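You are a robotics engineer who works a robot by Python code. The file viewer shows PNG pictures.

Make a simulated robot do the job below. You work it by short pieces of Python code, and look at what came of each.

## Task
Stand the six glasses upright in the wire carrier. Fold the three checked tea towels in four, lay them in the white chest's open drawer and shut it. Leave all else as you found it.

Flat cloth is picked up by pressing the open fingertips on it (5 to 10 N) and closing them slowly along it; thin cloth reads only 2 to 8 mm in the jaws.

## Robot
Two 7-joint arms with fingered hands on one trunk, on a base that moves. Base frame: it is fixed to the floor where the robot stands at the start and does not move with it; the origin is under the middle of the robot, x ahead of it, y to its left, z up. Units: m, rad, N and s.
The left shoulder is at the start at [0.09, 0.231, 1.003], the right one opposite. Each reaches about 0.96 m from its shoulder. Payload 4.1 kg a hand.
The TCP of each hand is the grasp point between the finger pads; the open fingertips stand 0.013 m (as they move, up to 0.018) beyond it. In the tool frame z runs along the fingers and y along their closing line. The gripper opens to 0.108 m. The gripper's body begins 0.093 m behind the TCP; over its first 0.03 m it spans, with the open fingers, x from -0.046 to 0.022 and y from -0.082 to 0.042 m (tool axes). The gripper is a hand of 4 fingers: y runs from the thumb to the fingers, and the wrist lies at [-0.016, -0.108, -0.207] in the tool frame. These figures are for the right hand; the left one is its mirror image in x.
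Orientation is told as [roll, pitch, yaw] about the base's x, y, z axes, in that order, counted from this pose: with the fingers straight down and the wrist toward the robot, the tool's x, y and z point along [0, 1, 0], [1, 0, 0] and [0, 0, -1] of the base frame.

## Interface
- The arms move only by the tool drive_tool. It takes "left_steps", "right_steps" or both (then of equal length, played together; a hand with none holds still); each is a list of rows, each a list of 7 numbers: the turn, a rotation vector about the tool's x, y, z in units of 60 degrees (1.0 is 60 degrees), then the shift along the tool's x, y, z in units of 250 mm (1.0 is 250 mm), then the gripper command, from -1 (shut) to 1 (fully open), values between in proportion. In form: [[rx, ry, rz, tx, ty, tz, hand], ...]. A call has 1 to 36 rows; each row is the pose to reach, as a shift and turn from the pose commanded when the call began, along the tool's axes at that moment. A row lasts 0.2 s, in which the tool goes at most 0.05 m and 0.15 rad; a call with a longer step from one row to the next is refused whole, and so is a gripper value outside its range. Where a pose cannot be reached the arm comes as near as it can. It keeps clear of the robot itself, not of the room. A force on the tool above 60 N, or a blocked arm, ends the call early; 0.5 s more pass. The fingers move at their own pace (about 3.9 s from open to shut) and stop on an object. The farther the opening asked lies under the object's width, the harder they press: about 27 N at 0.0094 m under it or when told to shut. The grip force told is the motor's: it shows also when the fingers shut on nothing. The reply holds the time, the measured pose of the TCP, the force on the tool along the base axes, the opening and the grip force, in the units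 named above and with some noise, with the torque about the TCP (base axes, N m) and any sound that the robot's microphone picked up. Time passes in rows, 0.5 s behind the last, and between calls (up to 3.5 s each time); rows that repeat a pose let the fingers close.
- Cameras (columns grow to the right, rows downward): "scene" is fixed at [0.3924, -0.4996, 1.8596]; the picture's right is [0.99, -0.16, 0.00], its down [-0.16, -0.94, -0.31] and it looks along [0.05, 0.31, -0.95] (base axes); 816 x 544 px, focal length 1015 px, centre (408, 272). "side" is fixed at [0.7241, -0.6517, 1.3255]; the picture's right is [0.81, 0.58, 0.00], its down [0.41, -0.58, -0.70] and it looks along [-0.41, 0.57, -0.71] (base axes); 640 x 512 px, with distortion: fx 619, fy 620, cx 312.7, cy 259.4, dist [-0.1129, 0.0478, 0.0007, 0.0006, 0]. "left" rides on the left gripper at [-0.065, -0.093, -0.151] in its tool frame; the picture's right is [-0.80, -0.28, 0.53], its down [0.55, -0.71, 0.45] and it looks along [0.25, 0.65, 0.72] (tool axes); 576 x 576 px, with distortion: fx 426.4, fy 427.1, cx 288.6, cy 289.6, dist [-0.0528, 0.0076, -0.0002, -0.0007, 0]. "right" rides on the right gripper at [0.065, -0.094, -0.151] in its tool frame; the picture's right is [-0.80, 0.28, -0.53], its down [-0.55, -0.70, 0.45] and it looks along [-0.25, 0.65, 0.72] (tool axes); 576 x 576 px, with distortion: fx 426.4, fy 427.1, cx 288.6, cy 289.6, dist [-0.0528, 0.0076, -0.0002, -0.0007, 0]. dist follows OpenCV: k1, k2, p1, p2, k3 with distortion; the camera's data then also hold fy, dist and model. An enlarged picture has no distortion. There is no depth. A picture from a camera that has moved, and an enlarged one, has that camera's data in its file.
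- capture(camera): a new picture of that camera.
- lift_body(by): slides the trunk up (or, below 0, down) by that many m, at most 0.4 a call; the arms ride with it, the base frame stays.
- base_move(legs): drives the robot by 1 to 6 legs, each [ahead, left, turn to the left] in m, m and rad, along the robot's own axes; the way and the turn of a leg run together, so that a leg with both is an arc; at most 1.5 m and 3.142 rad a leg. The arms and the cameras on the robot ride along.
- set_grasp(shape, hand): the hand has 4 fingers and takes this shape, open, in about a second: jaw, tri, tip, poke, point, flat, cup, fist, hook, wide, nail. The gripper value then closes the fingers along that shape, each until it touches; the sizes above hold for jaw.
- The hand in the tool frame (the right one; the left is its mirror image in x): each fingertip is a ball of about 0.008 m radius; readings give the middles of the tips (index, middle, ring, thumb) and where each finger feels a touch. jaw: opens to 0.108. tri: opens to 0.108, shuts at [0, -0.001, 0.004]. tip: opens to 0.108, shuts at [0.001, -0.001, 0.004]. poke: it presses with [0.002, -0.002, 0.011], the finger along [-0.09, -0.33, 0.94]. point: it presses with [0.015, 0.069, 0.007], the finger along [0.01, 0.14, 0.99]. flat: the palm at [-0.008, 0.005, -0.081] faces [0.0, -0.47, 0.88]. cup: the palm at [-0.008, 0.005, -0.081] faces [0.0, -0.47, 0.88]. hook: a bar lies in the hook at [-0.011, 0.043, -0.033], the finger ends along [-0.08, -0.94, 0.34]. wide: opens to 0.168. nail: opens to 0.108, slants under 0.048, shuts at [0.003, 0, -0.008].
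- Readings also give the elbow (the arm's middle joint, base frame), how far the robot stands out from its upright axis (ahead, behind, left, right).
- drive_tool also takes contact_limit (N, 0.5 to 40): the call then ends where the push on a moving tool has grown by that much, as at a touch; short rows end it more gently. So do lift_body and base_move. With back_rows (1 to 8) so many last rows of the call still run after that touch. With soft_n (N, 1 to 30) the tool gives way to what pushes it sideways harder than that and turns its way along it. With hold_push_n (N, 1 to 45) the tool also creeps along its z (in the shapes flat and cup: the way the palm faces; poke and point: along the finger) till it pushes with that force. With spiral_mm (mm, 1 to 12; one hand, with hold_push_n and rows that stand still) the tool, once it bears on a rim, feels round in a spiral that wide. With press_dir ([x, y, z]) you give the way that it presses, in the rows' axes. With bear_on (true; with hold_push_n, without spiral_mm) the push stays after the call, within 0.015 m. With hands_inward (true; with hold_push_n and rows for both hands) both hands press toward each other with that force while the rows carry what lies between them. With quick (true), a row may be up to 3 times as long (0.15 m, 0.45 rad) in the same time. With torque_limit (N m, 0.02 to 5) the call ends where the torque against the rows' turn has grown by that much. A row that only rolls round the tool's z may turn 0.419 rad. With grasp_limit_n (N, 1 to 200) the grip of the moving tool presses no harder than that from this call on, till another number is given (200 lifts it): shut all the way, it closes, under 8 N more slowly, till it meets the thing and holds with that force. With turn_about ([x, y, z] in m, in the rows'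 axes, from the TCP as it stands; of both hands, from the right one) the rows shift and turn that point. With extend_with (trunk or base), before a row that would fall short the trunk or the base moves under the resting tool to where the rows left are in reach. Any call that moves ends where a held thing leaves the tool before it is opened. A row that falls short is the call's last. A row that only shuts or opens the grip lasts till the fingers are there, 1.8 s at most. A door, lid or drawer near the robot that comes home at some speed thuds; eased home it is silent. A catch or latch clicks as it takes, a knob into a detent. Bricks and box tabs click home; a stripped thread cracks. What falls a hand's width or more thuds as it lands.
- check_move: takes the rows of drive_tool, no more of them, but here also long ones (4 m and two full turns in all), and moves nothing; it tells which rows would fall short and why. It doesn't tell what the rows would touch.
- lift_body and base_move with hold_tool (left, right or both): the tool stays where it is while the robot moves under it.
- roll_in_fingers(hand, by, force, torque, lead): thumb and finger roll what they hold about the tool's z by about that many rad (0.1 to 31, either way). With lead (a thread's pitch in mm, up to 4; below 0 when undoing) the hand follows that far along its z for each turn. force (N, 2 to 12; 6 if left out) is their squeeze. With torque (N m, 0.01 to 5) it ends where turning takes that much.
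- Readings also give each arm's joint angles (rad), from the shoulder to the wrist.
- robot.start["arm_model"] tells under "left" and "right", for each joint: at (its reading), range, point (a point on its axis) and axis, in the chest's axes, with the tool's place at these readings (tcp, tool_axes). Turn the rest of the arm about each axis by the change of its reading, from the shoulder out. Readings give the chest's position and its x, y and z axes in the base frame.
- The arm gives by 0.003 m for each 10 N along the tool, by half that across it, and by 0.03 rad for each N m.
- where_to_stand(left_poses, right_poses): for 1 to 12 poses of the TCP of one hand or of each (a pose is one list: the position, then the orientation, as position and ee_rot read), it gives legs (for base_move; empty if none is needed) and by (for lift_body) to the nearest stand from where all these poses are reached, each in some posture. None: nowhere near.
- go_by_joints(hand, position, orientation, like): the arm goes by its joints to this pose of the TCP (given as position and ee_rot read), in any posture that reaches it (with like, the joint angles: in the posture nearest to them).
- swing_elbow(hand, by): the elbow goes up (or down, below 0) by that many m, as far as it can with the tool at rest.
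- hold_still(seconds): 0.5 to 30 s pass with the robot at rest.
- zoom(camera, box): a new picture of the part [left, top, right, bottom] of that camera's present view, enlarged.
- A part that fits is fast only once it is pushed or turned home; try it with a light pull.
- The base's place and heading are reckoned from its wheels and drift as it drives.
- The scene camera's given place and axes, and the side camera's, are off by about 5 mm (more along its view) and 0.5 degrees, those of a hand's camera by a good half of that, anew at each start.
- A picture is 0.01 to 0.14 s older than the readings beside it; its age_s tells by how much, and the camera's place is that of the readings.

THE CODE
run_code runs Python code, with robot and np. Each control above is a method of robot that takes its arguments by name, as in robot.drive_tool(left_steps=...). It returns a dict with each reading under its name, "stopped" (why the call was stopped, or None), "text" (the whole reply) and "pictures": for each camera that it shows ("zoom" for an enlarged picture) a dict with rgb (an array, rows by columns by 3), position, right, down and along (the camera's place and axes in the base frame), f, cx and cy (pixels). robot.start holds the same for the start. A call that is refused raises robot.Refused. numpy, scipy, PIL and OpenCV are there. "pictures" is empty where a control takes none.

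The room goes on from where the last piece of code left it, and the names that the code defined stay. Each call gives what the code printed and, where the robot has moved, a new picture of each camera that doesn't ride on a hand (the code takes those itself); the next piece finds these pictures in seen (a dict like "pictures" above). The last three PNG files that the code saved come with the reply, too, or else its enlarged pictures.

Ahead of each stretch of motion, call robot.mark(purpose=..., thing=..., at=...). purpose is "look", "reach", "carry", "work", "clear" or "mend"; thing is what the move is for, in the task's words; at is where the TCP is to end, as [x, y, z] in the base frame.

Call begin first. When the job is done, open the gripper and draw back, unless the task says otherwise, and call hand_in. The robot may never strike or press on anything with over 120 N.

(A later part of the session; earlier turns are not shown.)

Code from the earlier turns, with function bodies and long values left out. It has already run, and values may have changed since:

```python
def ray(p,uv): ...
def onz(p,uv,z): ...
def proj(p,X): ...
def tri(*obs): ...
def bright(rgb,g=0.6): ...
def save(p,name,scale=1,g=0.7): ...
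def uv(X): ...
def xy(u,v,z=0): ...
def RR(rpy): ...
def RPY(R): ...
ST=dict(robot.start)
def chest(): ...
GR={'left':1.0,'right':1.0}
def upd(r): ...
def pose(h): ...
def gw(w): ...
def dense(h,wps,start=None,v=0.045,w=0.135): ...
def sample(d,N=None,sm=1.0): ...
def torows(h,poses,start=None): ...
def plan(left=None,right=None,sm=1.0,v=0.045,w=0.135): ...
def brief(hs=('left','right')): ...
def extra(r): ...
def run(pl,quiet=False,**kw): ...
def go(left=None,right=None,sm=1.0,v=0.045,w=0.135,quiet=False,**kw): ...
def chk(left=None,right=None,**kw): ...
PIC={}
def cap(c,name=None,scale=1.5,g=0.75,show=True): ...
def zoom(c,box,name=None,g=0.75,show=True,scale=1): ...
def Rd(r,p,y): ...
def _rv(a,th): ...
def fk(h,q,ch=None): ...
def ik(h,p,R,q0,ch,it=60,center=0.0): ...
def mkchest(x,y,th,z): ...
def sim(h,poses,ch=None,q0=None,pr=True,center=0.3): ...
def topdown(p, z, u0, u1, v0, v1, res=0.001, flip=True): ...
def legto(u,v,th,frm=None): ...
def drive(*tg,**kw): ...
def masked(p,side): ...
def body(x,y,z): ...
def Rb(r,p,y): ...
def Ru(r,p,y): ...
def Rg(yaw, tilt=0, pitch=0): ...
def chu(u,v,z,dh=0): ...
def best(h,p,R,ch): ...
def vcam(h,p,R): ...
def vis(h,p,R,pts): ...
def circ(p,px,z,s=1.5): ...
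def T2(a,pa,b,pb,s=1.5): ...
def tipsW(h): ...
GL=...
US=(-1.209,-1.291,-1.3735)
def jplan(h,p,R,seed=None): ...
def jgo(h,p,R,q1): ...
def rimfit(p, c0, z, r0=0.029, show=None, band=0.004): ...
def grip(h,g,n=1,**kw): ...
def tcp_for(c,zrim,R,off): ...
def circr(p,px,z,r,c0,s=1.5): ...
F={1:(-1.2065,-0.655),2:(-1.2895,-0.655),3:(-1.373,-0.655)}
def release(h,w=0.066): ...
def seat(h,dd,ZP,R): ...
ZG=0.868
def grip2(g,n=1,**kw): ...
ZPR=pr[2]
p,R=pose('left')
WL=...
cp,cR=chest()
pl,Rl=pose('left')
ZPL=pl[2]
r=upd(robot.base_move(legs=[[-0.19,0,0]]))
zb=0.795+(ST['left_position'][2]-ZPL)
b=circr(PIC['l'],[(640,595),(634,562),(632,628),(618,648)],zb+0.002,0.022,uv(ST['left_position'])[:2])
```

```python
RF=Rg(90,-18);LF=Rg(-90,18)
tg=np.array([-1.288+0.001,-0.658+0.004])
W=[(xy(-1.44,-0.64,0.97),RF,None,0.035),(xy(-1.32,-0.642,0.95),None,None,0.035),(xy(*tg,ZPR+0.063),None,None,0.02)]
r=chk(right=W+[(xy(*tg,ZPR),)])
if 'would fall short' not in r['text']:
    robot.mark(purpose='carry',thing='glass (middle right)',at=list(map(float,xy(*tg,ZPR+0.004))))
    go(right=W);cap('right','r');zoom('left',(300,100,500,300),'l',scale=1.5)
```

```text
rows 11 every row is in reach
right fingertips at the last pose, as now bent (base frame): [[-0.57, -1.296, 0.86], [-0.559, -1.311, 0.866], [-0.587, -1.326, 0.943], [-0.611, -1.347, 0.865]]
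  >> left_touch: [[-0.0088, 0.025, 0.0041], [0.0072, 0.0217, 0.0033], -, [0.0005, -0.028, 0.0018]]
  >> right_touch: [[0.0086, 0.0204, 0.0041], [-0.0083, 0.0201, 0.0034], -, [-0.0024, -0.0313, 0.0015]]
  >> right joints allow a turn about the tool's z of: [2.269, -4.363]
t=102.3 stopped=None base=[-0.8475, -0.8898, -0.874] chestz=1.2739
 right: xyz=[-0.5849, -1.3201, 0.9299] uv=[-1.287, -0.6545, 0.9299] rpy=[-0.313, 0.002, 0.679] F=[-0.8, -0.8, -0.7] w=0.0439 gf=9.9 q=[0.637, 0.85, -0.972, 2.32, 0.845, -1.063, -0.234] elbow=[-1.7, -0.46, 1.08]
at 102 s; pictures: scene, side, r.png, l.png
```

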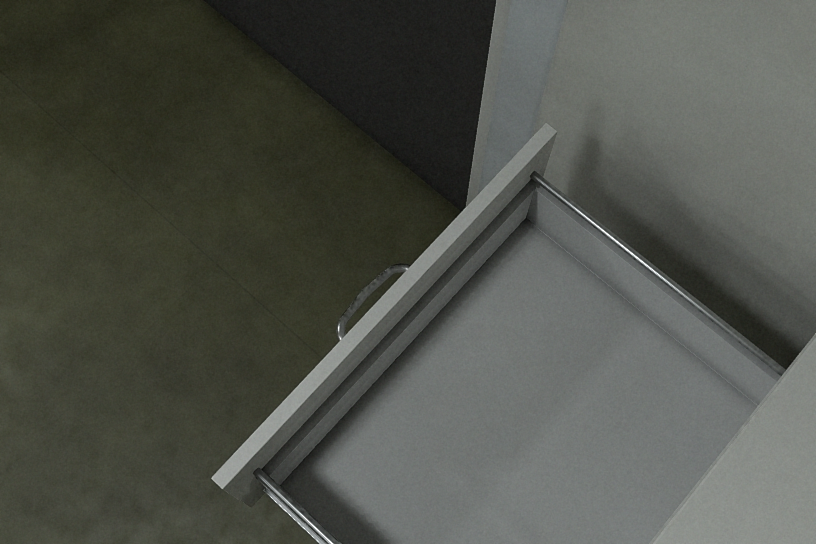

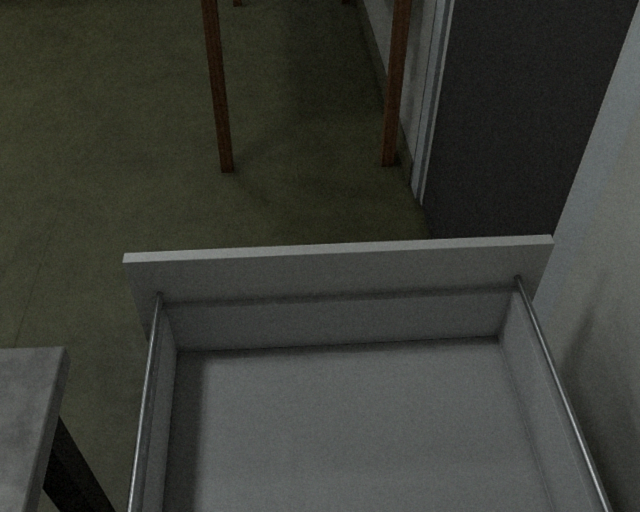

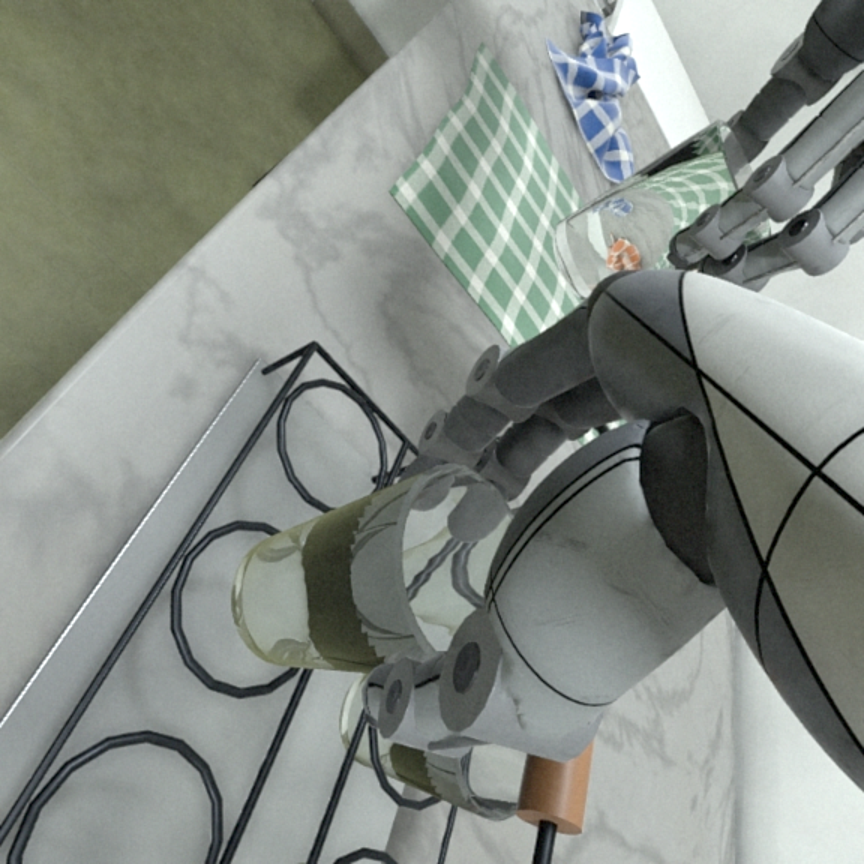

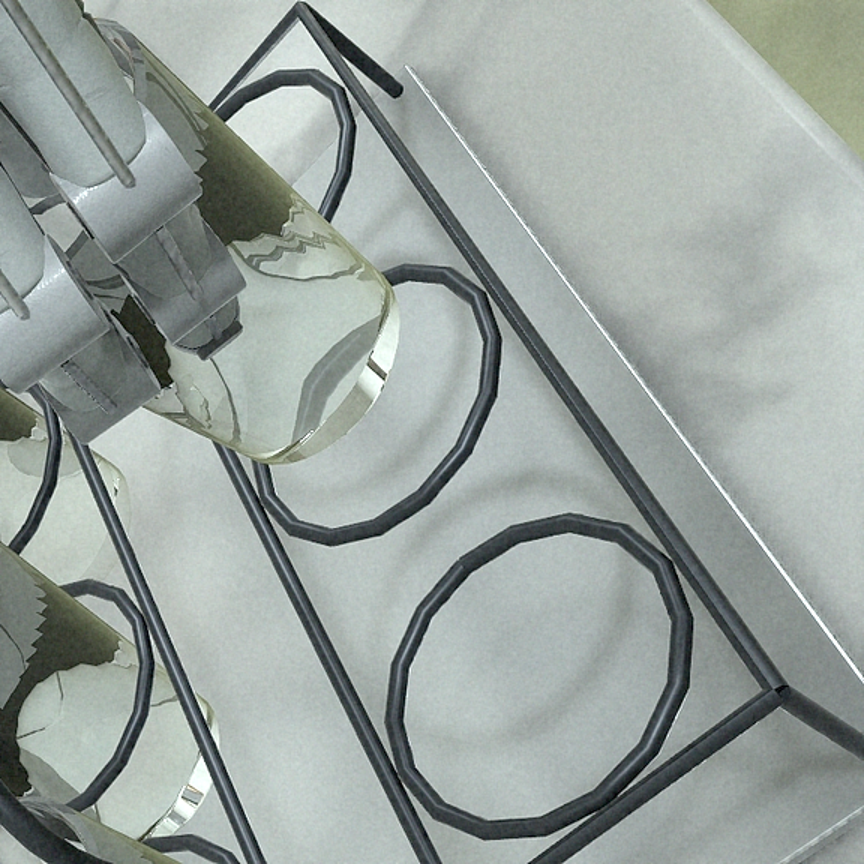

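```python
zb=0.795+0.063
a=circ(PIC['l'],[(410,272),(492,335),(432,490),(330,537),(263,480),(478,415),(482,295)],0.839);b=circr(PIC['l'],[(400,320),(387,380),(345,435),(285,464),(395,290)],zb+0.001,0.022,F[2]);print(a,b)
a2=circ(PIC['r'],[(240,525),(175,600),(240,692),(192,555),(195,662),(290,674)],0.839);b2=circr(PIC['r'],[(231,595),(235,622),(247,647),(236,570)],zb+0.001,0.022,F[2]);print(a2,b2)
dd=((a[0]-b[0])+(a2[0]-b2[0]))/2;print(dd)
print('F1 by left',circ(PIC['l'],[(570,523),(683,620),(620,778),(485,830),(395,720),(460,568),(660,560)],0.839))
if np.abs(dd).max()<0.007:
    seat('right',dd,ZPR,RF);cap('right','r');zoom('left',(300,100,500,300),'l',scale=1.5)
```

```text
(array([-1.295 , -0.6592]), np.float64(0.030929606179117143), np.float64(0.000932841525708418)) (array([-1.2952, -0.6589]), np.float64(0.00042818174972980225))
(array([-1.2883, -0.6583]), np.float64(0.031207747025356045), np.float64(0.0007731223903006956)) (array([-1.288 , -0.6579]), np.float64(0.00035303996518177075))
[-0.0001 -0.0004]
F1 by left (array([-1.2121, -0.6596]), np.float64(0.030964020047730422), np.float64(0.00045741726018739756))
  >> left_touch: [[-0.0105, 0.0241, 0.0045], [0.0066, 0.0217, 0.003], -, [0.0009, -0.0281, 0.0005]]
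  >> right_touch: [[0.0085, 0.0212, 0.0046], [-0.0075, 0.0208, 0.0037], -, [-0.0012, -0.0312, 0.0017]]
  >> right joints allow a turn about the tool's z of: [1.92, -4.363]
t=103.9 stopped=None base=[-0.8475, -0.8898, -0.874] chestz=1.2739
 right: xyz=[-0.5855, -1.3206, 0.8782] uv=[-1.2878, -0.6546, 0.8782] rpy=[-0.318, -0.004, 0.688] F=[1.4, -0.7, -1.7] w=0.0437 gf=9.8 q=[0.564, 0.819, -1.019, 2.234, 0.773, -0.977, -0.307] elbow=[-1.7, -0.44, 1.06]
  >> left_touch: [[-0.0111, 0.0251, 0.0034], [0.0062, 0.0222, 0.0029], -, [0.0008, -0.0285, 0.0017]]
  >> right_touch: [[0.0087, 0.021, 0.0044], [-0.0078, 0.0191, 0.0042], -, [-0.0023, -0.0314, 0.0016]]
  >> right joints allow a turn about the tool's z of: [1.92, -4.363]
  >> stopped in row 4 (right hand): the force on the tool changed by as much as was asked; the commanded pose now lies on the row's line, as far along as the tool got
t=105.3 stopped=stopped in row 4 (right hand): the force on the tool changed by as much as was asked; the commanded pose now lies on the row's line, as far along as the tool got base=[-0.8475, -0.8898, -0.874] chestz=1.2738
 right: xyz=[-0.5847, -1.321, 0.871] uv=[-1.2874, -0.6554, 0.871] rpy=[-0.318, -0.004, 0.688] F=[1.3, -1.5, 0.4] w=0.0437 gf=10.1 q=[0.557, 0.813, -1.026, 2.218, 0.764, -0.965, -0.316] elbow=[-1.7, -0.44, 1.05]
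at 105 s; pictures: scene, side, r.png, l.png
```

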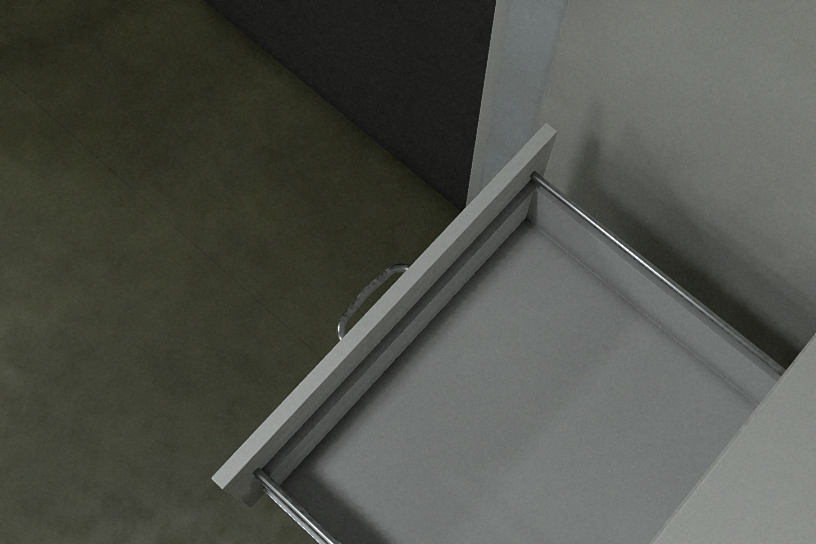

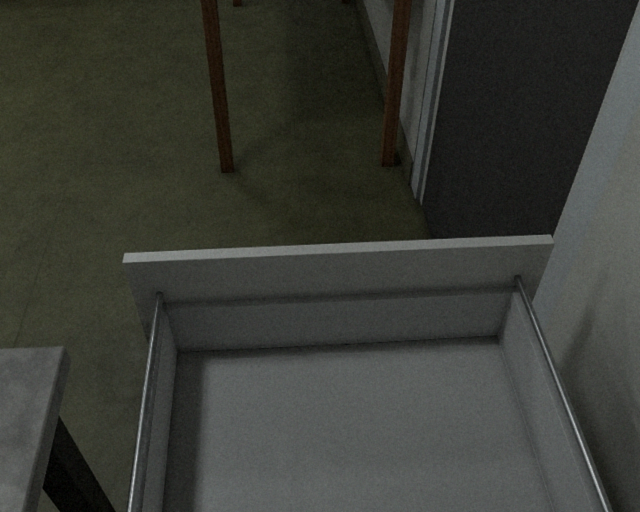

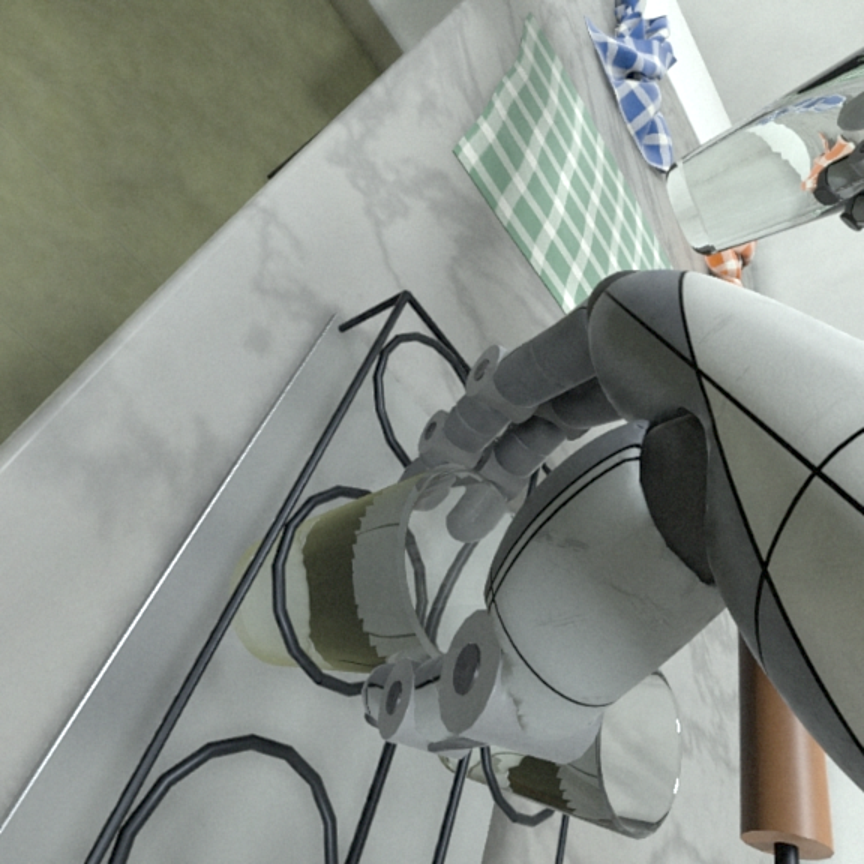

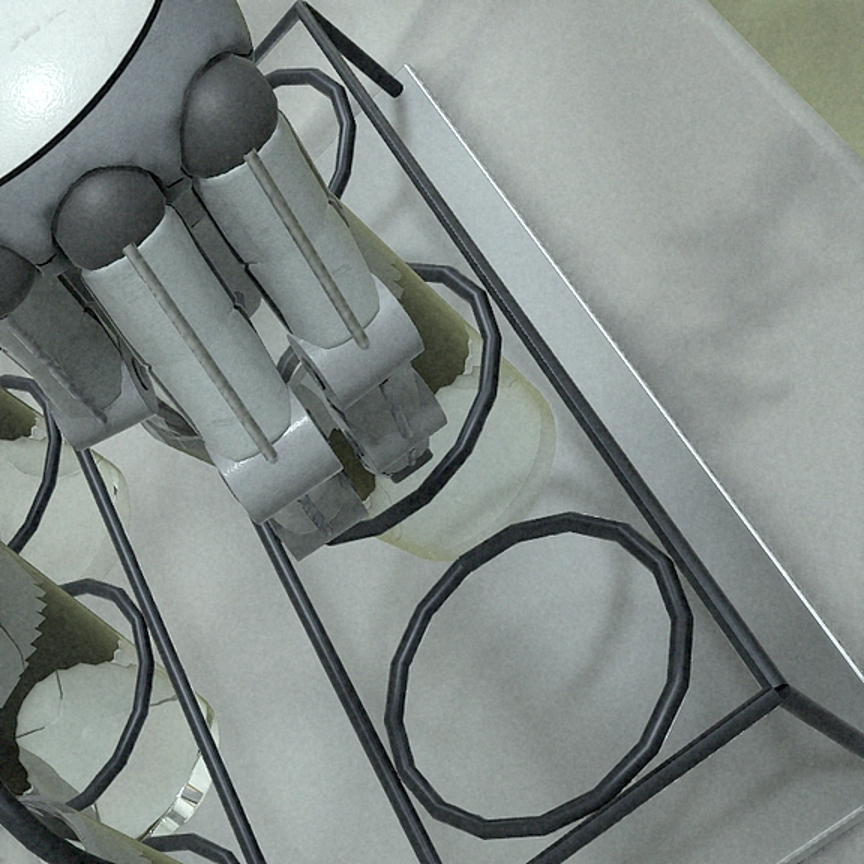

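```python
p,R=pose('right');GR['right']=gw(0.064);GL['R1']=(-1.458,-0.992)
WR=[(p+xy(0,0.008,0.05),None,None,0.025),(xy(-1.42,-0.65,1.0),None,gw(0.078)),(xy(-1.46,-0.85,0.99),Rg(75,-18)),(xy(*GL['R1'],0.935),Rg(62,-18)),(xy(*GL['R1'],ZG),None,None,0.02)]
tg=np.array([-1.212-0.0008,-0.6596+0.0014])
WL=[(xy(-1.14,-0.645,0.97),LF),(xy(-1.2,-0.648,0.945),),(xy(*tg,ZPL+0.063),None,None,0.02)]
r=chk(right=WR,left=WL)
if 'would fall short' not in r['text']:
    robot.mark(purpose='clear',thing='glass (middle right)',at=list(map(float,p+[0,0,0.05])))
    release('right',0.064)
    robot.mark(purpose='reach',thing='glass (near right)',at=list(map(float,xy(*GL['R1'],ZG))))
    go(right=WR,left=WL);cap('right','r');cap('left','l')
```

```text
rows 18 every row is in reach
left fingertips at the last pose, as now bent (base frame): [[-0.555, -1.29, 0.923], [-0.541, -1.301, 0.929], [-0.52, -1.276, 1.006], [-0.498, -1.259, 0.928]]
right fingertips at the last pose, as now bent (base frame): [[-0.481, -1.676, 0.861], [-0.478, -1.693, 0.866], [-0.509, -1.694, 0.943], [-0.541, -1.701, 0.866]]
  >> left_mean force: [-0.67, 0.24, -1.55]
  >> left_touch: [[-0.0098, 0.0255, 0.0044], [0.0066, 0.0219, 0.0025], -, [0.0015, -0.0281, 0.002]]
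  >> right_mean force: [1.78, -1.64, 0.57]
  >> right joints allow a turn about the tool's z of: [1.92, -4.363]
  >> left_touch: [[-0.0096, 0.0256, 0.0034], [0.0066, 0.0221, 0.0027], -, [0.001, -0.028, 0.0021]]
  >> left joints allow a turn about the tool's z of: [4.363, -2.269]
  >> right joints allow a turn about the tool's z of: [2.443, -0.349]
t=111.9 stopped=None base=[-0.8475, -0.8898, -0.874] chestz=1.2739
 left: xyz=[-0.5254, -1.2767, 0.9302] uv=[-1.2134, -0.6585, 0.9302] rpy=[0.316, -0.002, -2.459] F=[0.7, 0.7, -0.2] w=0.0449 gf=10.2 q=[0.927, 0.784, -1.297, 2.238, 0.742, -0.918, 0.017] elbow=[-0.77, -0.52, 1.13]
 right: xyz=[-0.505, -1.69, 0.8676] uv=[-1.4585, -0.9919, 0.8676] rpy=[-0.311, 0.0, 0.194] F=[0.7, -0.4, -0.9] w=0.079 gf=0.1 q=[0.97, 0.632, -0.892, 1.033, 1.307, -0.787, -0.773] elbow=[-1.61, -0.56, 1.13]
at 112 s; pictures: scene, side, r.png, l.png
```

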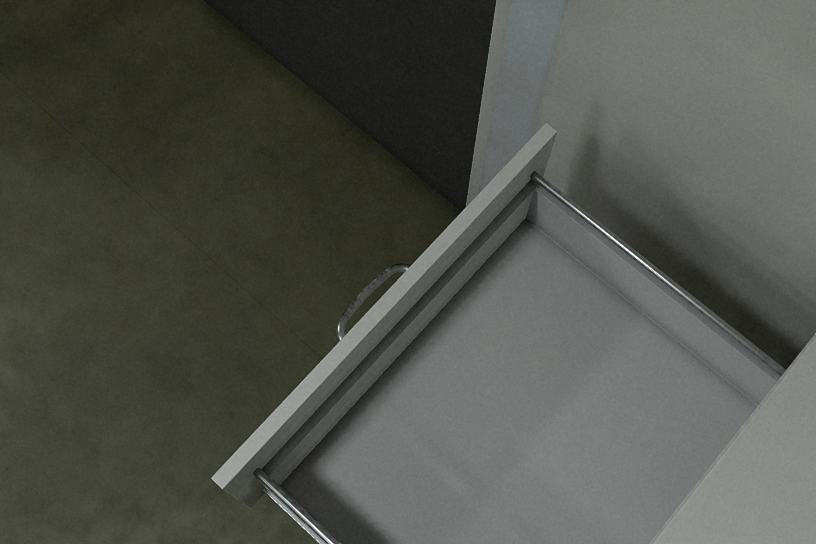

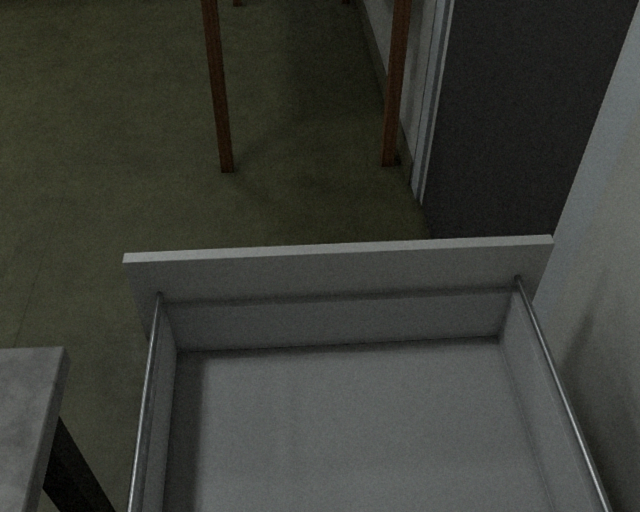

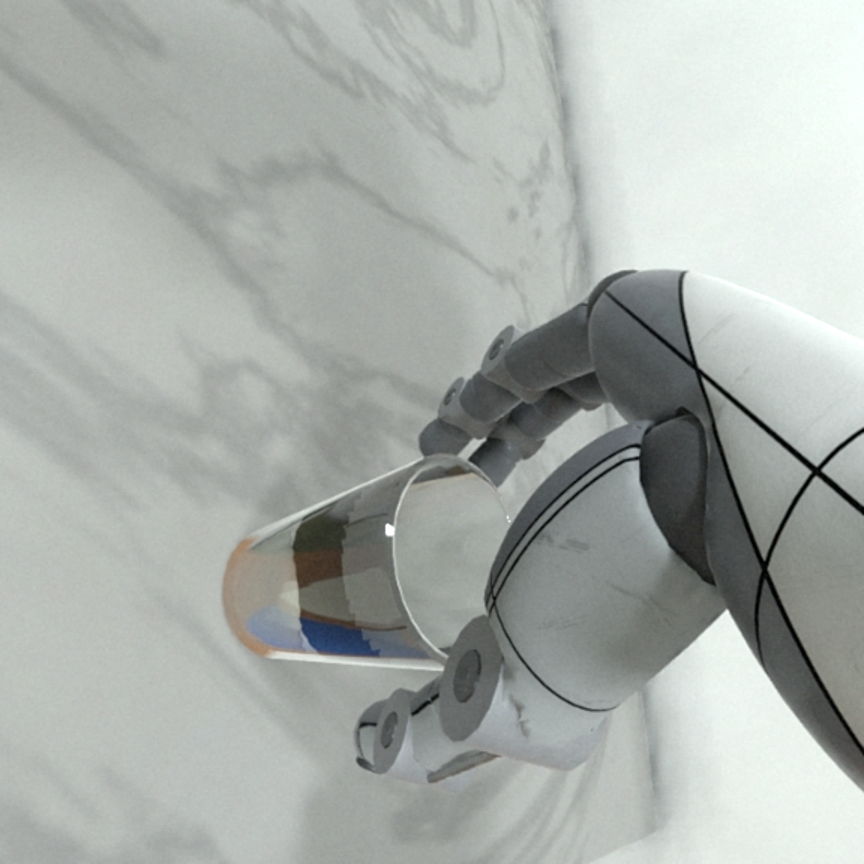

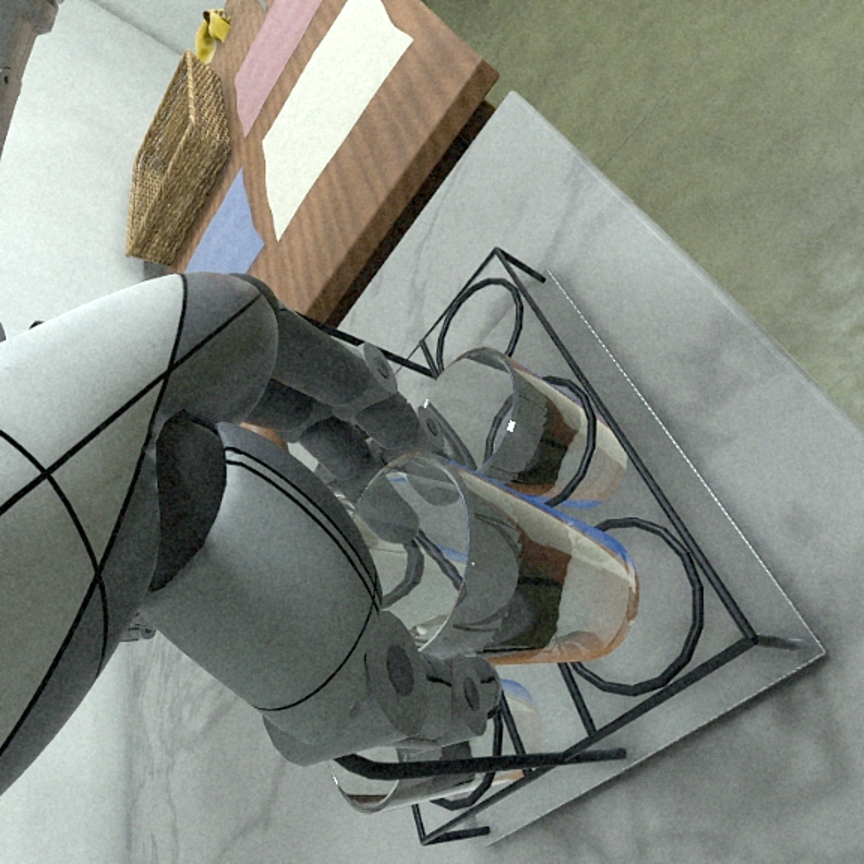

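```python
zb=0.795+0.063
a2=circ(PIC['l'],[(632,522),(699,595),(635,690),(680,550),(680,662),(585,672)],0.839);b2=circr(PIC['l'],[(639,595),(633,562),(632,628),(617,648)],zb+0.001,0.022,F[1]);print(a2,b2)
dd=a2[0]-b2[0];print(dd)
if np.abs(dd).max()<0.007:
    robot.mark(purpose='carry',thing='glass (near left)',at=list(map(float,xy(*F[1],0.871))))
    seat('left',dd,ZPL,LF);cap('left','l')
    robot.mark(purpose='reach',thing='glass (near right)',at=list(map(float,xy(*GL['R1'],ZG))))
    grip('right',-1,1,grasp_limit_n=10);brief(('right',));cap('right','r')
```

```text
(array([-1.2115, -0.6603]), np.float64(0.03089726311345897), np.float64(0.0003350005505655118)) (array([-1.2135, -0.661 ]), np.float64(0.00031185820954124366))
[0.002  0.0007]
  >> left_touch: [[-0.0106, 0.0259, 0.004], [0.0069, 0.0221, 0.0028], -, [0.0014, -0.0283, 0.0022]]
  >> left joints allow a turn about the tool's z of: [4.363, -2.269]
t=113.4 stopped=None base=[-0.8475, -0.8898, -0.874] chestz=1.2739
 left: xyz=[-0.5251, -1.2747, 0.8792] uv=[-1.212, -0.6571, 0.8792] rpy=[0.316, -0.002, -2.459] F=[0.4, 0.0, -0.9] w=0.0446 gf=9.9 q=[0.843, 0.749, -1.335, 2.155, 0.66, -0.859, -0.026] elbow=[-0.78, -0.5, 1.1]
  >> left_touch: [[-0.0103, 0.0252, 0.0044], [0.0058, 0.0218, 0.0033], -, [-0.0002, -0.0285, 0.0012]]
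  >> left joints allow a turn about the tool's z of: [4.363, -2.094]
  >> stopped in row 4 (left hand): the force on the tool changed by as much as was asked; the commanded pose now lies on the row's line, as far along as the tool got
t=114.9 stopped=stopped in row 4 (left hand): the force on the tool changed by as much as was asked; the commanded pose now lies on the row's line, as far along as the tool got base=[-0.8475, -0.8898, -0.874] chestz=1.2738
 left: xyz=[-0.5247, -1.2747, 0.8707] uv=[-1.2116, -0.6573, 0.8707] rpy=[0.316, -0.002, -2.459] F=[0.5, 0.3, 0.8] w=0.0451 gf=10.4 q=[0.829, 0.744, -1.339, 2.14, 0.649, -0.846, -0.033] elbow=[-0.78, -0.5, 1.1]
  >> left_mean force: [0.46, 0.53, 0.96]
  >> left_touch: [[-0.01, 0.0255, 0.0043], [0.006, 0.0211, 0.0027], -, [0.0015, -0.0282, 0.0009]]
  >> right_mean force: [1.0, -1.24, -0.45]
  >> right_touch: [[0.0093, 0.0232, 0.0038], [-0.0067, 0.0192, 0.0034], -, [-0.0007, -0.0283, 0.0014]]
  >> right joints allow a turn about the tool's z of: [2.443, -0.349]
t=117.4 stopped=None base=[-0.8475, -0.8898, -0.874] chestz=1.2739
 right: xyz=[-0.505, -1.69, 0.8677] uv=[-1.4585, -0.9919, 0.8677] rpy=[-0.311, 0.0, 0.194] F=[1.0, -1.4, -0.1] w=0.0427 gf=10.8 q=[0.97, 0.632, -0.892, 1.031, 1.309, -0.787, -0.775] elbow=[-1.6, -0.56, 1.13]
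at 117 s; pictures: scene, side, l.png, r.png
```

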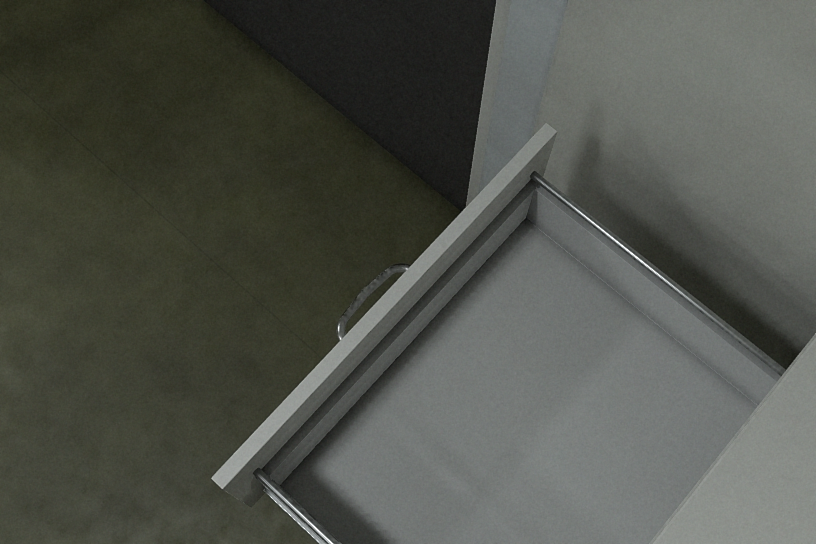

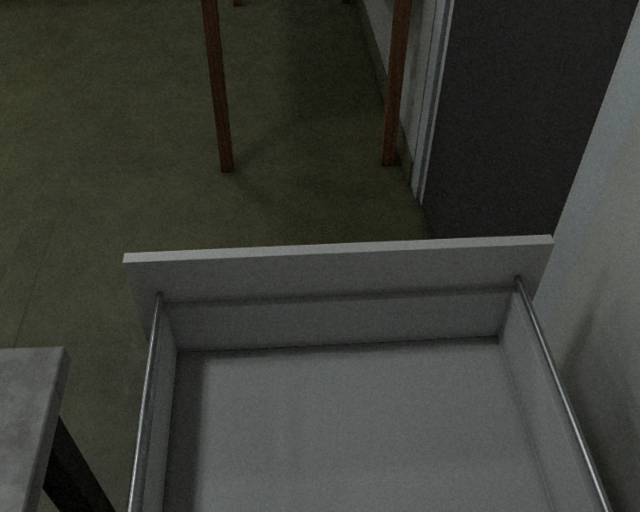

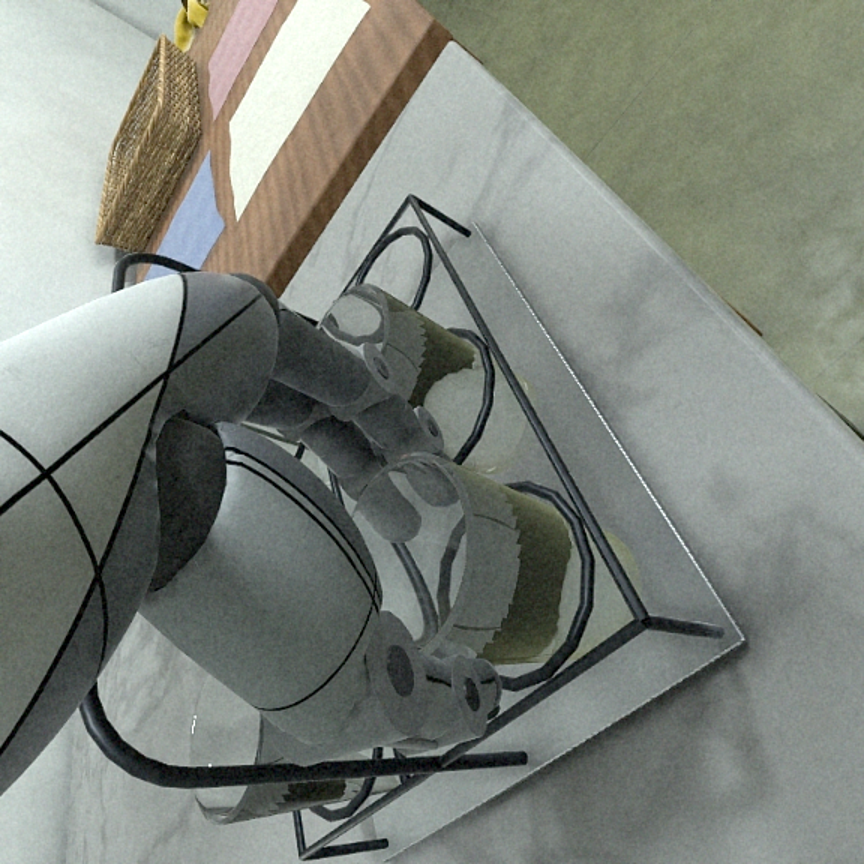

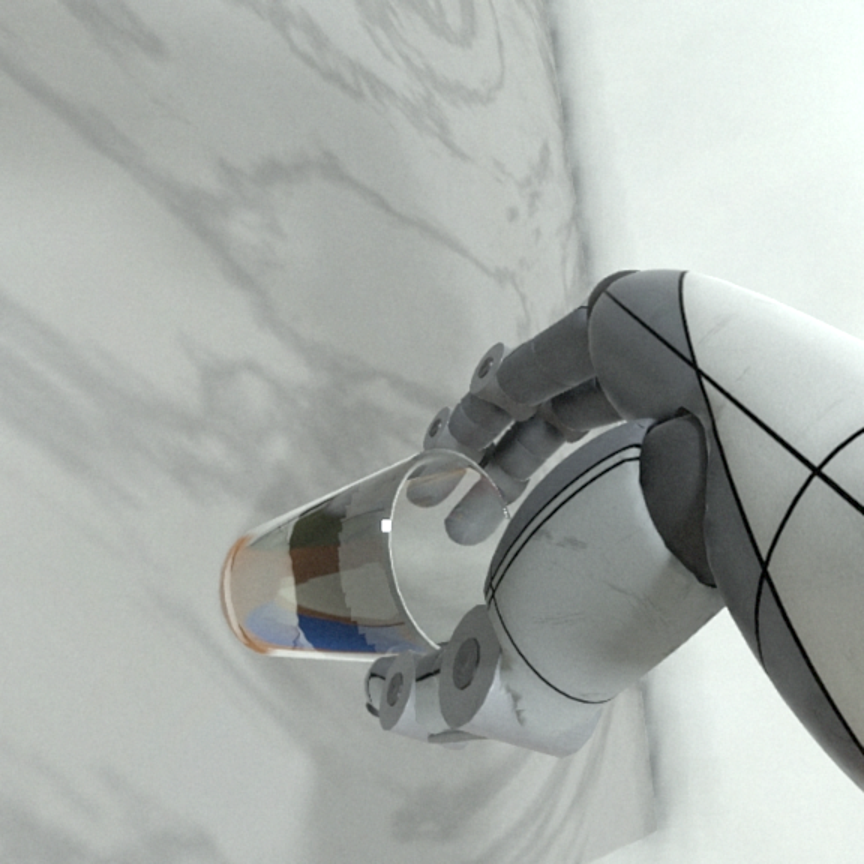

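```python
pr,_=pose('right');ZPR=pr[2];p,R=pose('left');GR['left']=gw(0.062)
b=circr(PIC['r'],[(219,590),(222,562),(226,618),(240,642)],0.796,0.022,GL['R1']);fo=Rg(62,-18).T@(xy(*b[0],0.796)-pr);fo2=uv(RF@fo);print(b,fo,fo2)
tg=np.array([-1.3715,-0.658])-fo2[:2]
WR=[(pr+[0,0,0.06],None,None,0.025),(xy(-1.49,-0.85,0.96),Rg(80,-18)),(xy(-1.49,-0.66,0.96),RF),(xy(-1.42,-0.648,0.948),None,None,0.035),(xy(*tg,ZPR+0.063),None,None,0.02)]
WL=[(p+xy(0,0.008,0.05),None,None,0.025),(xy(-1.13,-0.65,1.0),None,gw(0.07)),(xy(-1.04,-0.70,1.08),Rg(-75,5))]
r=chk(right=WR,left=WL)
if 'would fall short' not in r['text']:
    robot.mark(purpose='clear',thing='glass (near left)',at=list(map(float,WL[-1][0])))
    release('left',0.062)
    robot.mark(purpose='carry',thing='glass (near right)',at=list(map(float,xy(*tg,0.871))))
    go(right=WR,left=WL);cap('right','r');cap('left','l')
```

```text
(array([-1.4577, -0.9897]), np.float64(0.000547657157971948)) [ 0.0243 -0.0002  0.0675] [-0.0002  0.0023 -0.0717]
rows 16 every row is in reach
left fingertips at the last pose, as now bent (base frame): [[-0.39, -1.219, 1.075], [-0.374, -1.227, 1.076], [-0.345, -1.209, 1.153], [-0.343, -1.175, 1.078]]
right fingertips at the last pose, as now bent (base frame): [[-0.63, -1.354, 0.923], [-0.622, -1.37, 0.929], [-0.65, -1.387, 1.0], [-0.671, -1.402, 0.928]]
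  >> left_mean force: [1.42, 0.97, 1.24]
  >> right_mean force: [0.56, -1.46, -0.01]
  >> right_touch: [[0.0092, 0.0214, 0.0034], [-0.0069, 0.0187, 0.0026], -, [-0.0008, -0.0296, 0.0018]]
  >> left joints allow a turn about the tool's z of: [4.363, -2.094]
  >> right_touch: [[0.0091, 0.0214, 0.0051], [-0.007, 0.0183, 0.003], -, [-0.0003, -0.0299, 0.0013]]
  >> left joints allow a turn about the tool's z of: [3.316, -2.618]
  >> right joints allow a turn about the tool's z of: [2.443, -4.189]
t=123.6 stopped=None base=[-0.8475, -0.8898, -0.874] chestz=1.2742
 left: xyz=[-0.365, -1.1995, 1.0796] uv=[-1.0403, -0.6998, 1.0796] rpy=[0.089, 0.002, -2.199] F=[0.0, -0.8, -0.5] w=0.0684 gf=0.1 q=[1.157, 1.286, -1.08, 2.248, 1.59, -0.888, -0.154] elbow=[-0.67, -0.45, 1.3]
 right: xyz=[-0.6469, -1.3775, 0.9302] uv=[-1.3713, -0.6599, 0.9302] rpy=[-0.314, -0.002, 0.682] F=[0.9, -0.5, -0.6] w=0.0422 gf=9.9 q=[0.532, 1.049, -0.841, 2.334, 1.037, -0.953, -0.431] elbow=[-1.76, -0.41, 1.12]
at 124 s; pictures: scene, side, r.png, l.png
```

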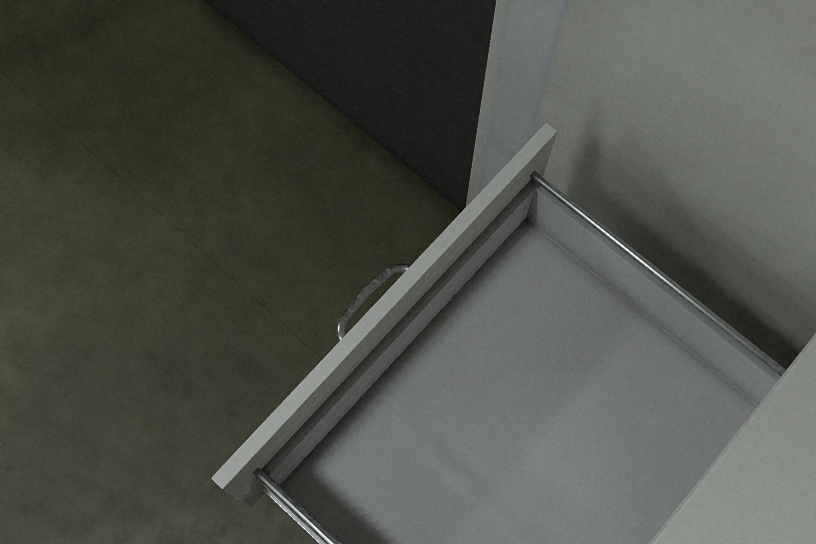

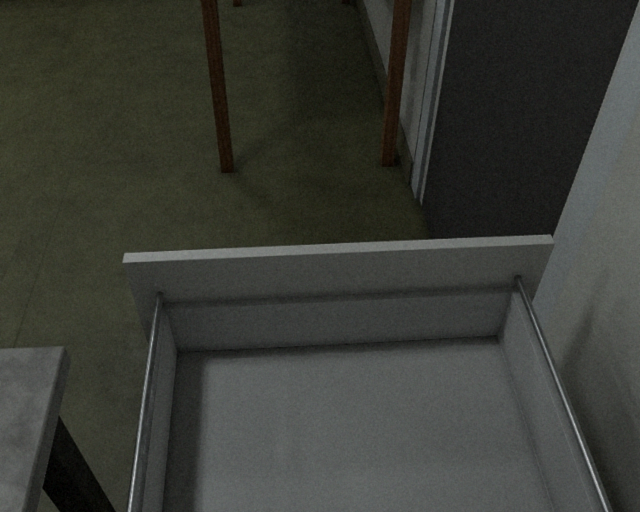

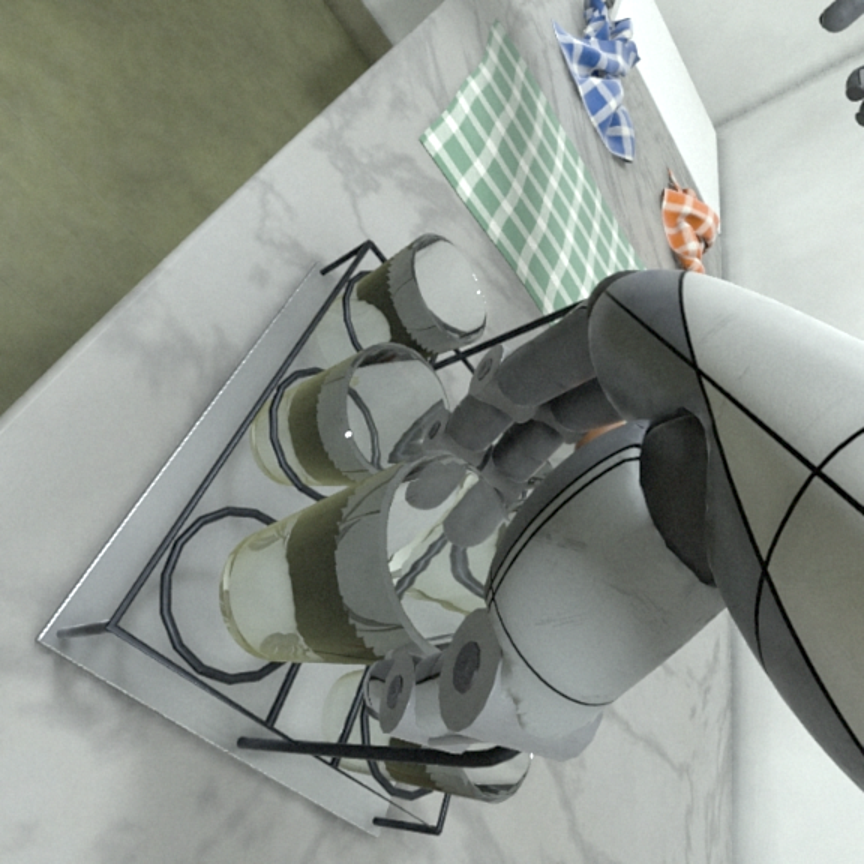

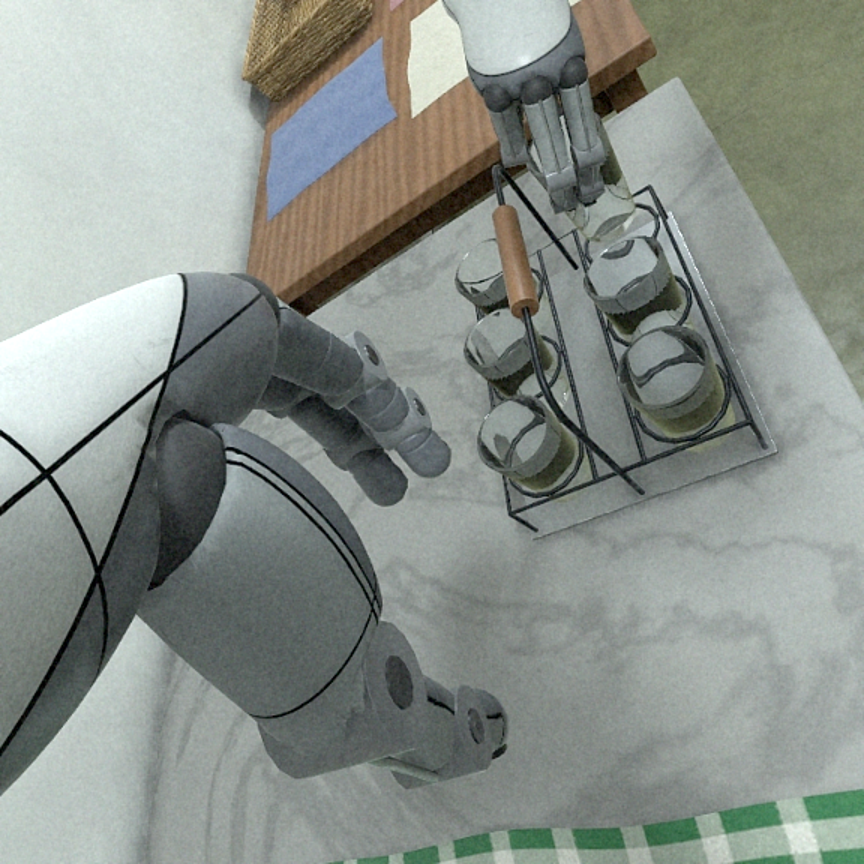

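```python
zb=0.795+0.0625
a2=circ(PIC['r'],[(230,511),(165,590),(230,678),(180,543),(182,648),(275,665)],0.839);b2=circr(PIC['r'],[(219,595),(223,622),(236,645),(224,566)],zb+0.001,0.022,F[3]);print(a2,b2)
dd=a2[0]-b2[0];print(dd)
if np.abs(dd).max()<0.007:
    seat('right',dd,ZPR,RF);cap('right','r');cap('left','l')
```

```text
(array([-1.3702, -0.6577]), np.float64(0.03114166796329909), np.float64(0.00012844859728414204)) (array([-1.3732, -0.6593]), np.float64(0.00027539555881475955))
[0.003  0.0015]
  >> right_touch: [[0.0101, 0.0216, 0.0039], [-0.0067, 0.0182, 0.004], -, [-0.0007, -0.0308, 0.0013]]
  >> right joints allow a turn about the tool's z of: [2.094, -4.189]
t=125.1 stopped=None base=[-0.8475, -0.8898, -0.874] chestz=1.2742
 right: xyz=[-0.646, -1.3747, 0.8796] uv=[-1.3688, -0.6583, 0.8796] rpy=[-0.314, -0.003, 0.682] F=[-0.2, -0.1, 2.2] w=0.0427 gf=10.7 q=[0.469, 0.993, -0.895, 2.255, 0.951, -0.897, -0.483] elbow=[-1.75, -0.4, 1.09]
  >> right_touch: [[0.0101, 0.0223, 0.0028], [-0.0069, 0.0182, 0.0037], -, [-0.001, -0.0302, 0.0008]]
  >> right joints allow a turn about the tool's z of: [2.094, -4.189]
  >> stopped in row 4 (right hand): the force on the tool changed by as much as was asked; the commanded pose now lies on the row's line, as far along as the tool got
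t=126.6 stopped=stopped in row 4 (right hand): the force on the tool changed by as much as was asked; the commanded pose now lies on the row's line, as far along as the tool got base=[-0.8474, -0.8898, -0.874] chestz=1.2741
 right: xyz=[-0.6456, -1.3758, 0.871] uv=[-1.3692, -0.6594, 0.871] rpy=[-0.314, -0.002, 0.682] F=[-0.3, -0.5, -1.5] w=0.0425 gf=9.6 q=[0.463, 0.986, -0.902, 2.238, 0.946, -0.885, -0.494] elbow=[-1.75, -0.4, 1.08]
at 127 s; pictures: scene, side, r.png, l.png
```

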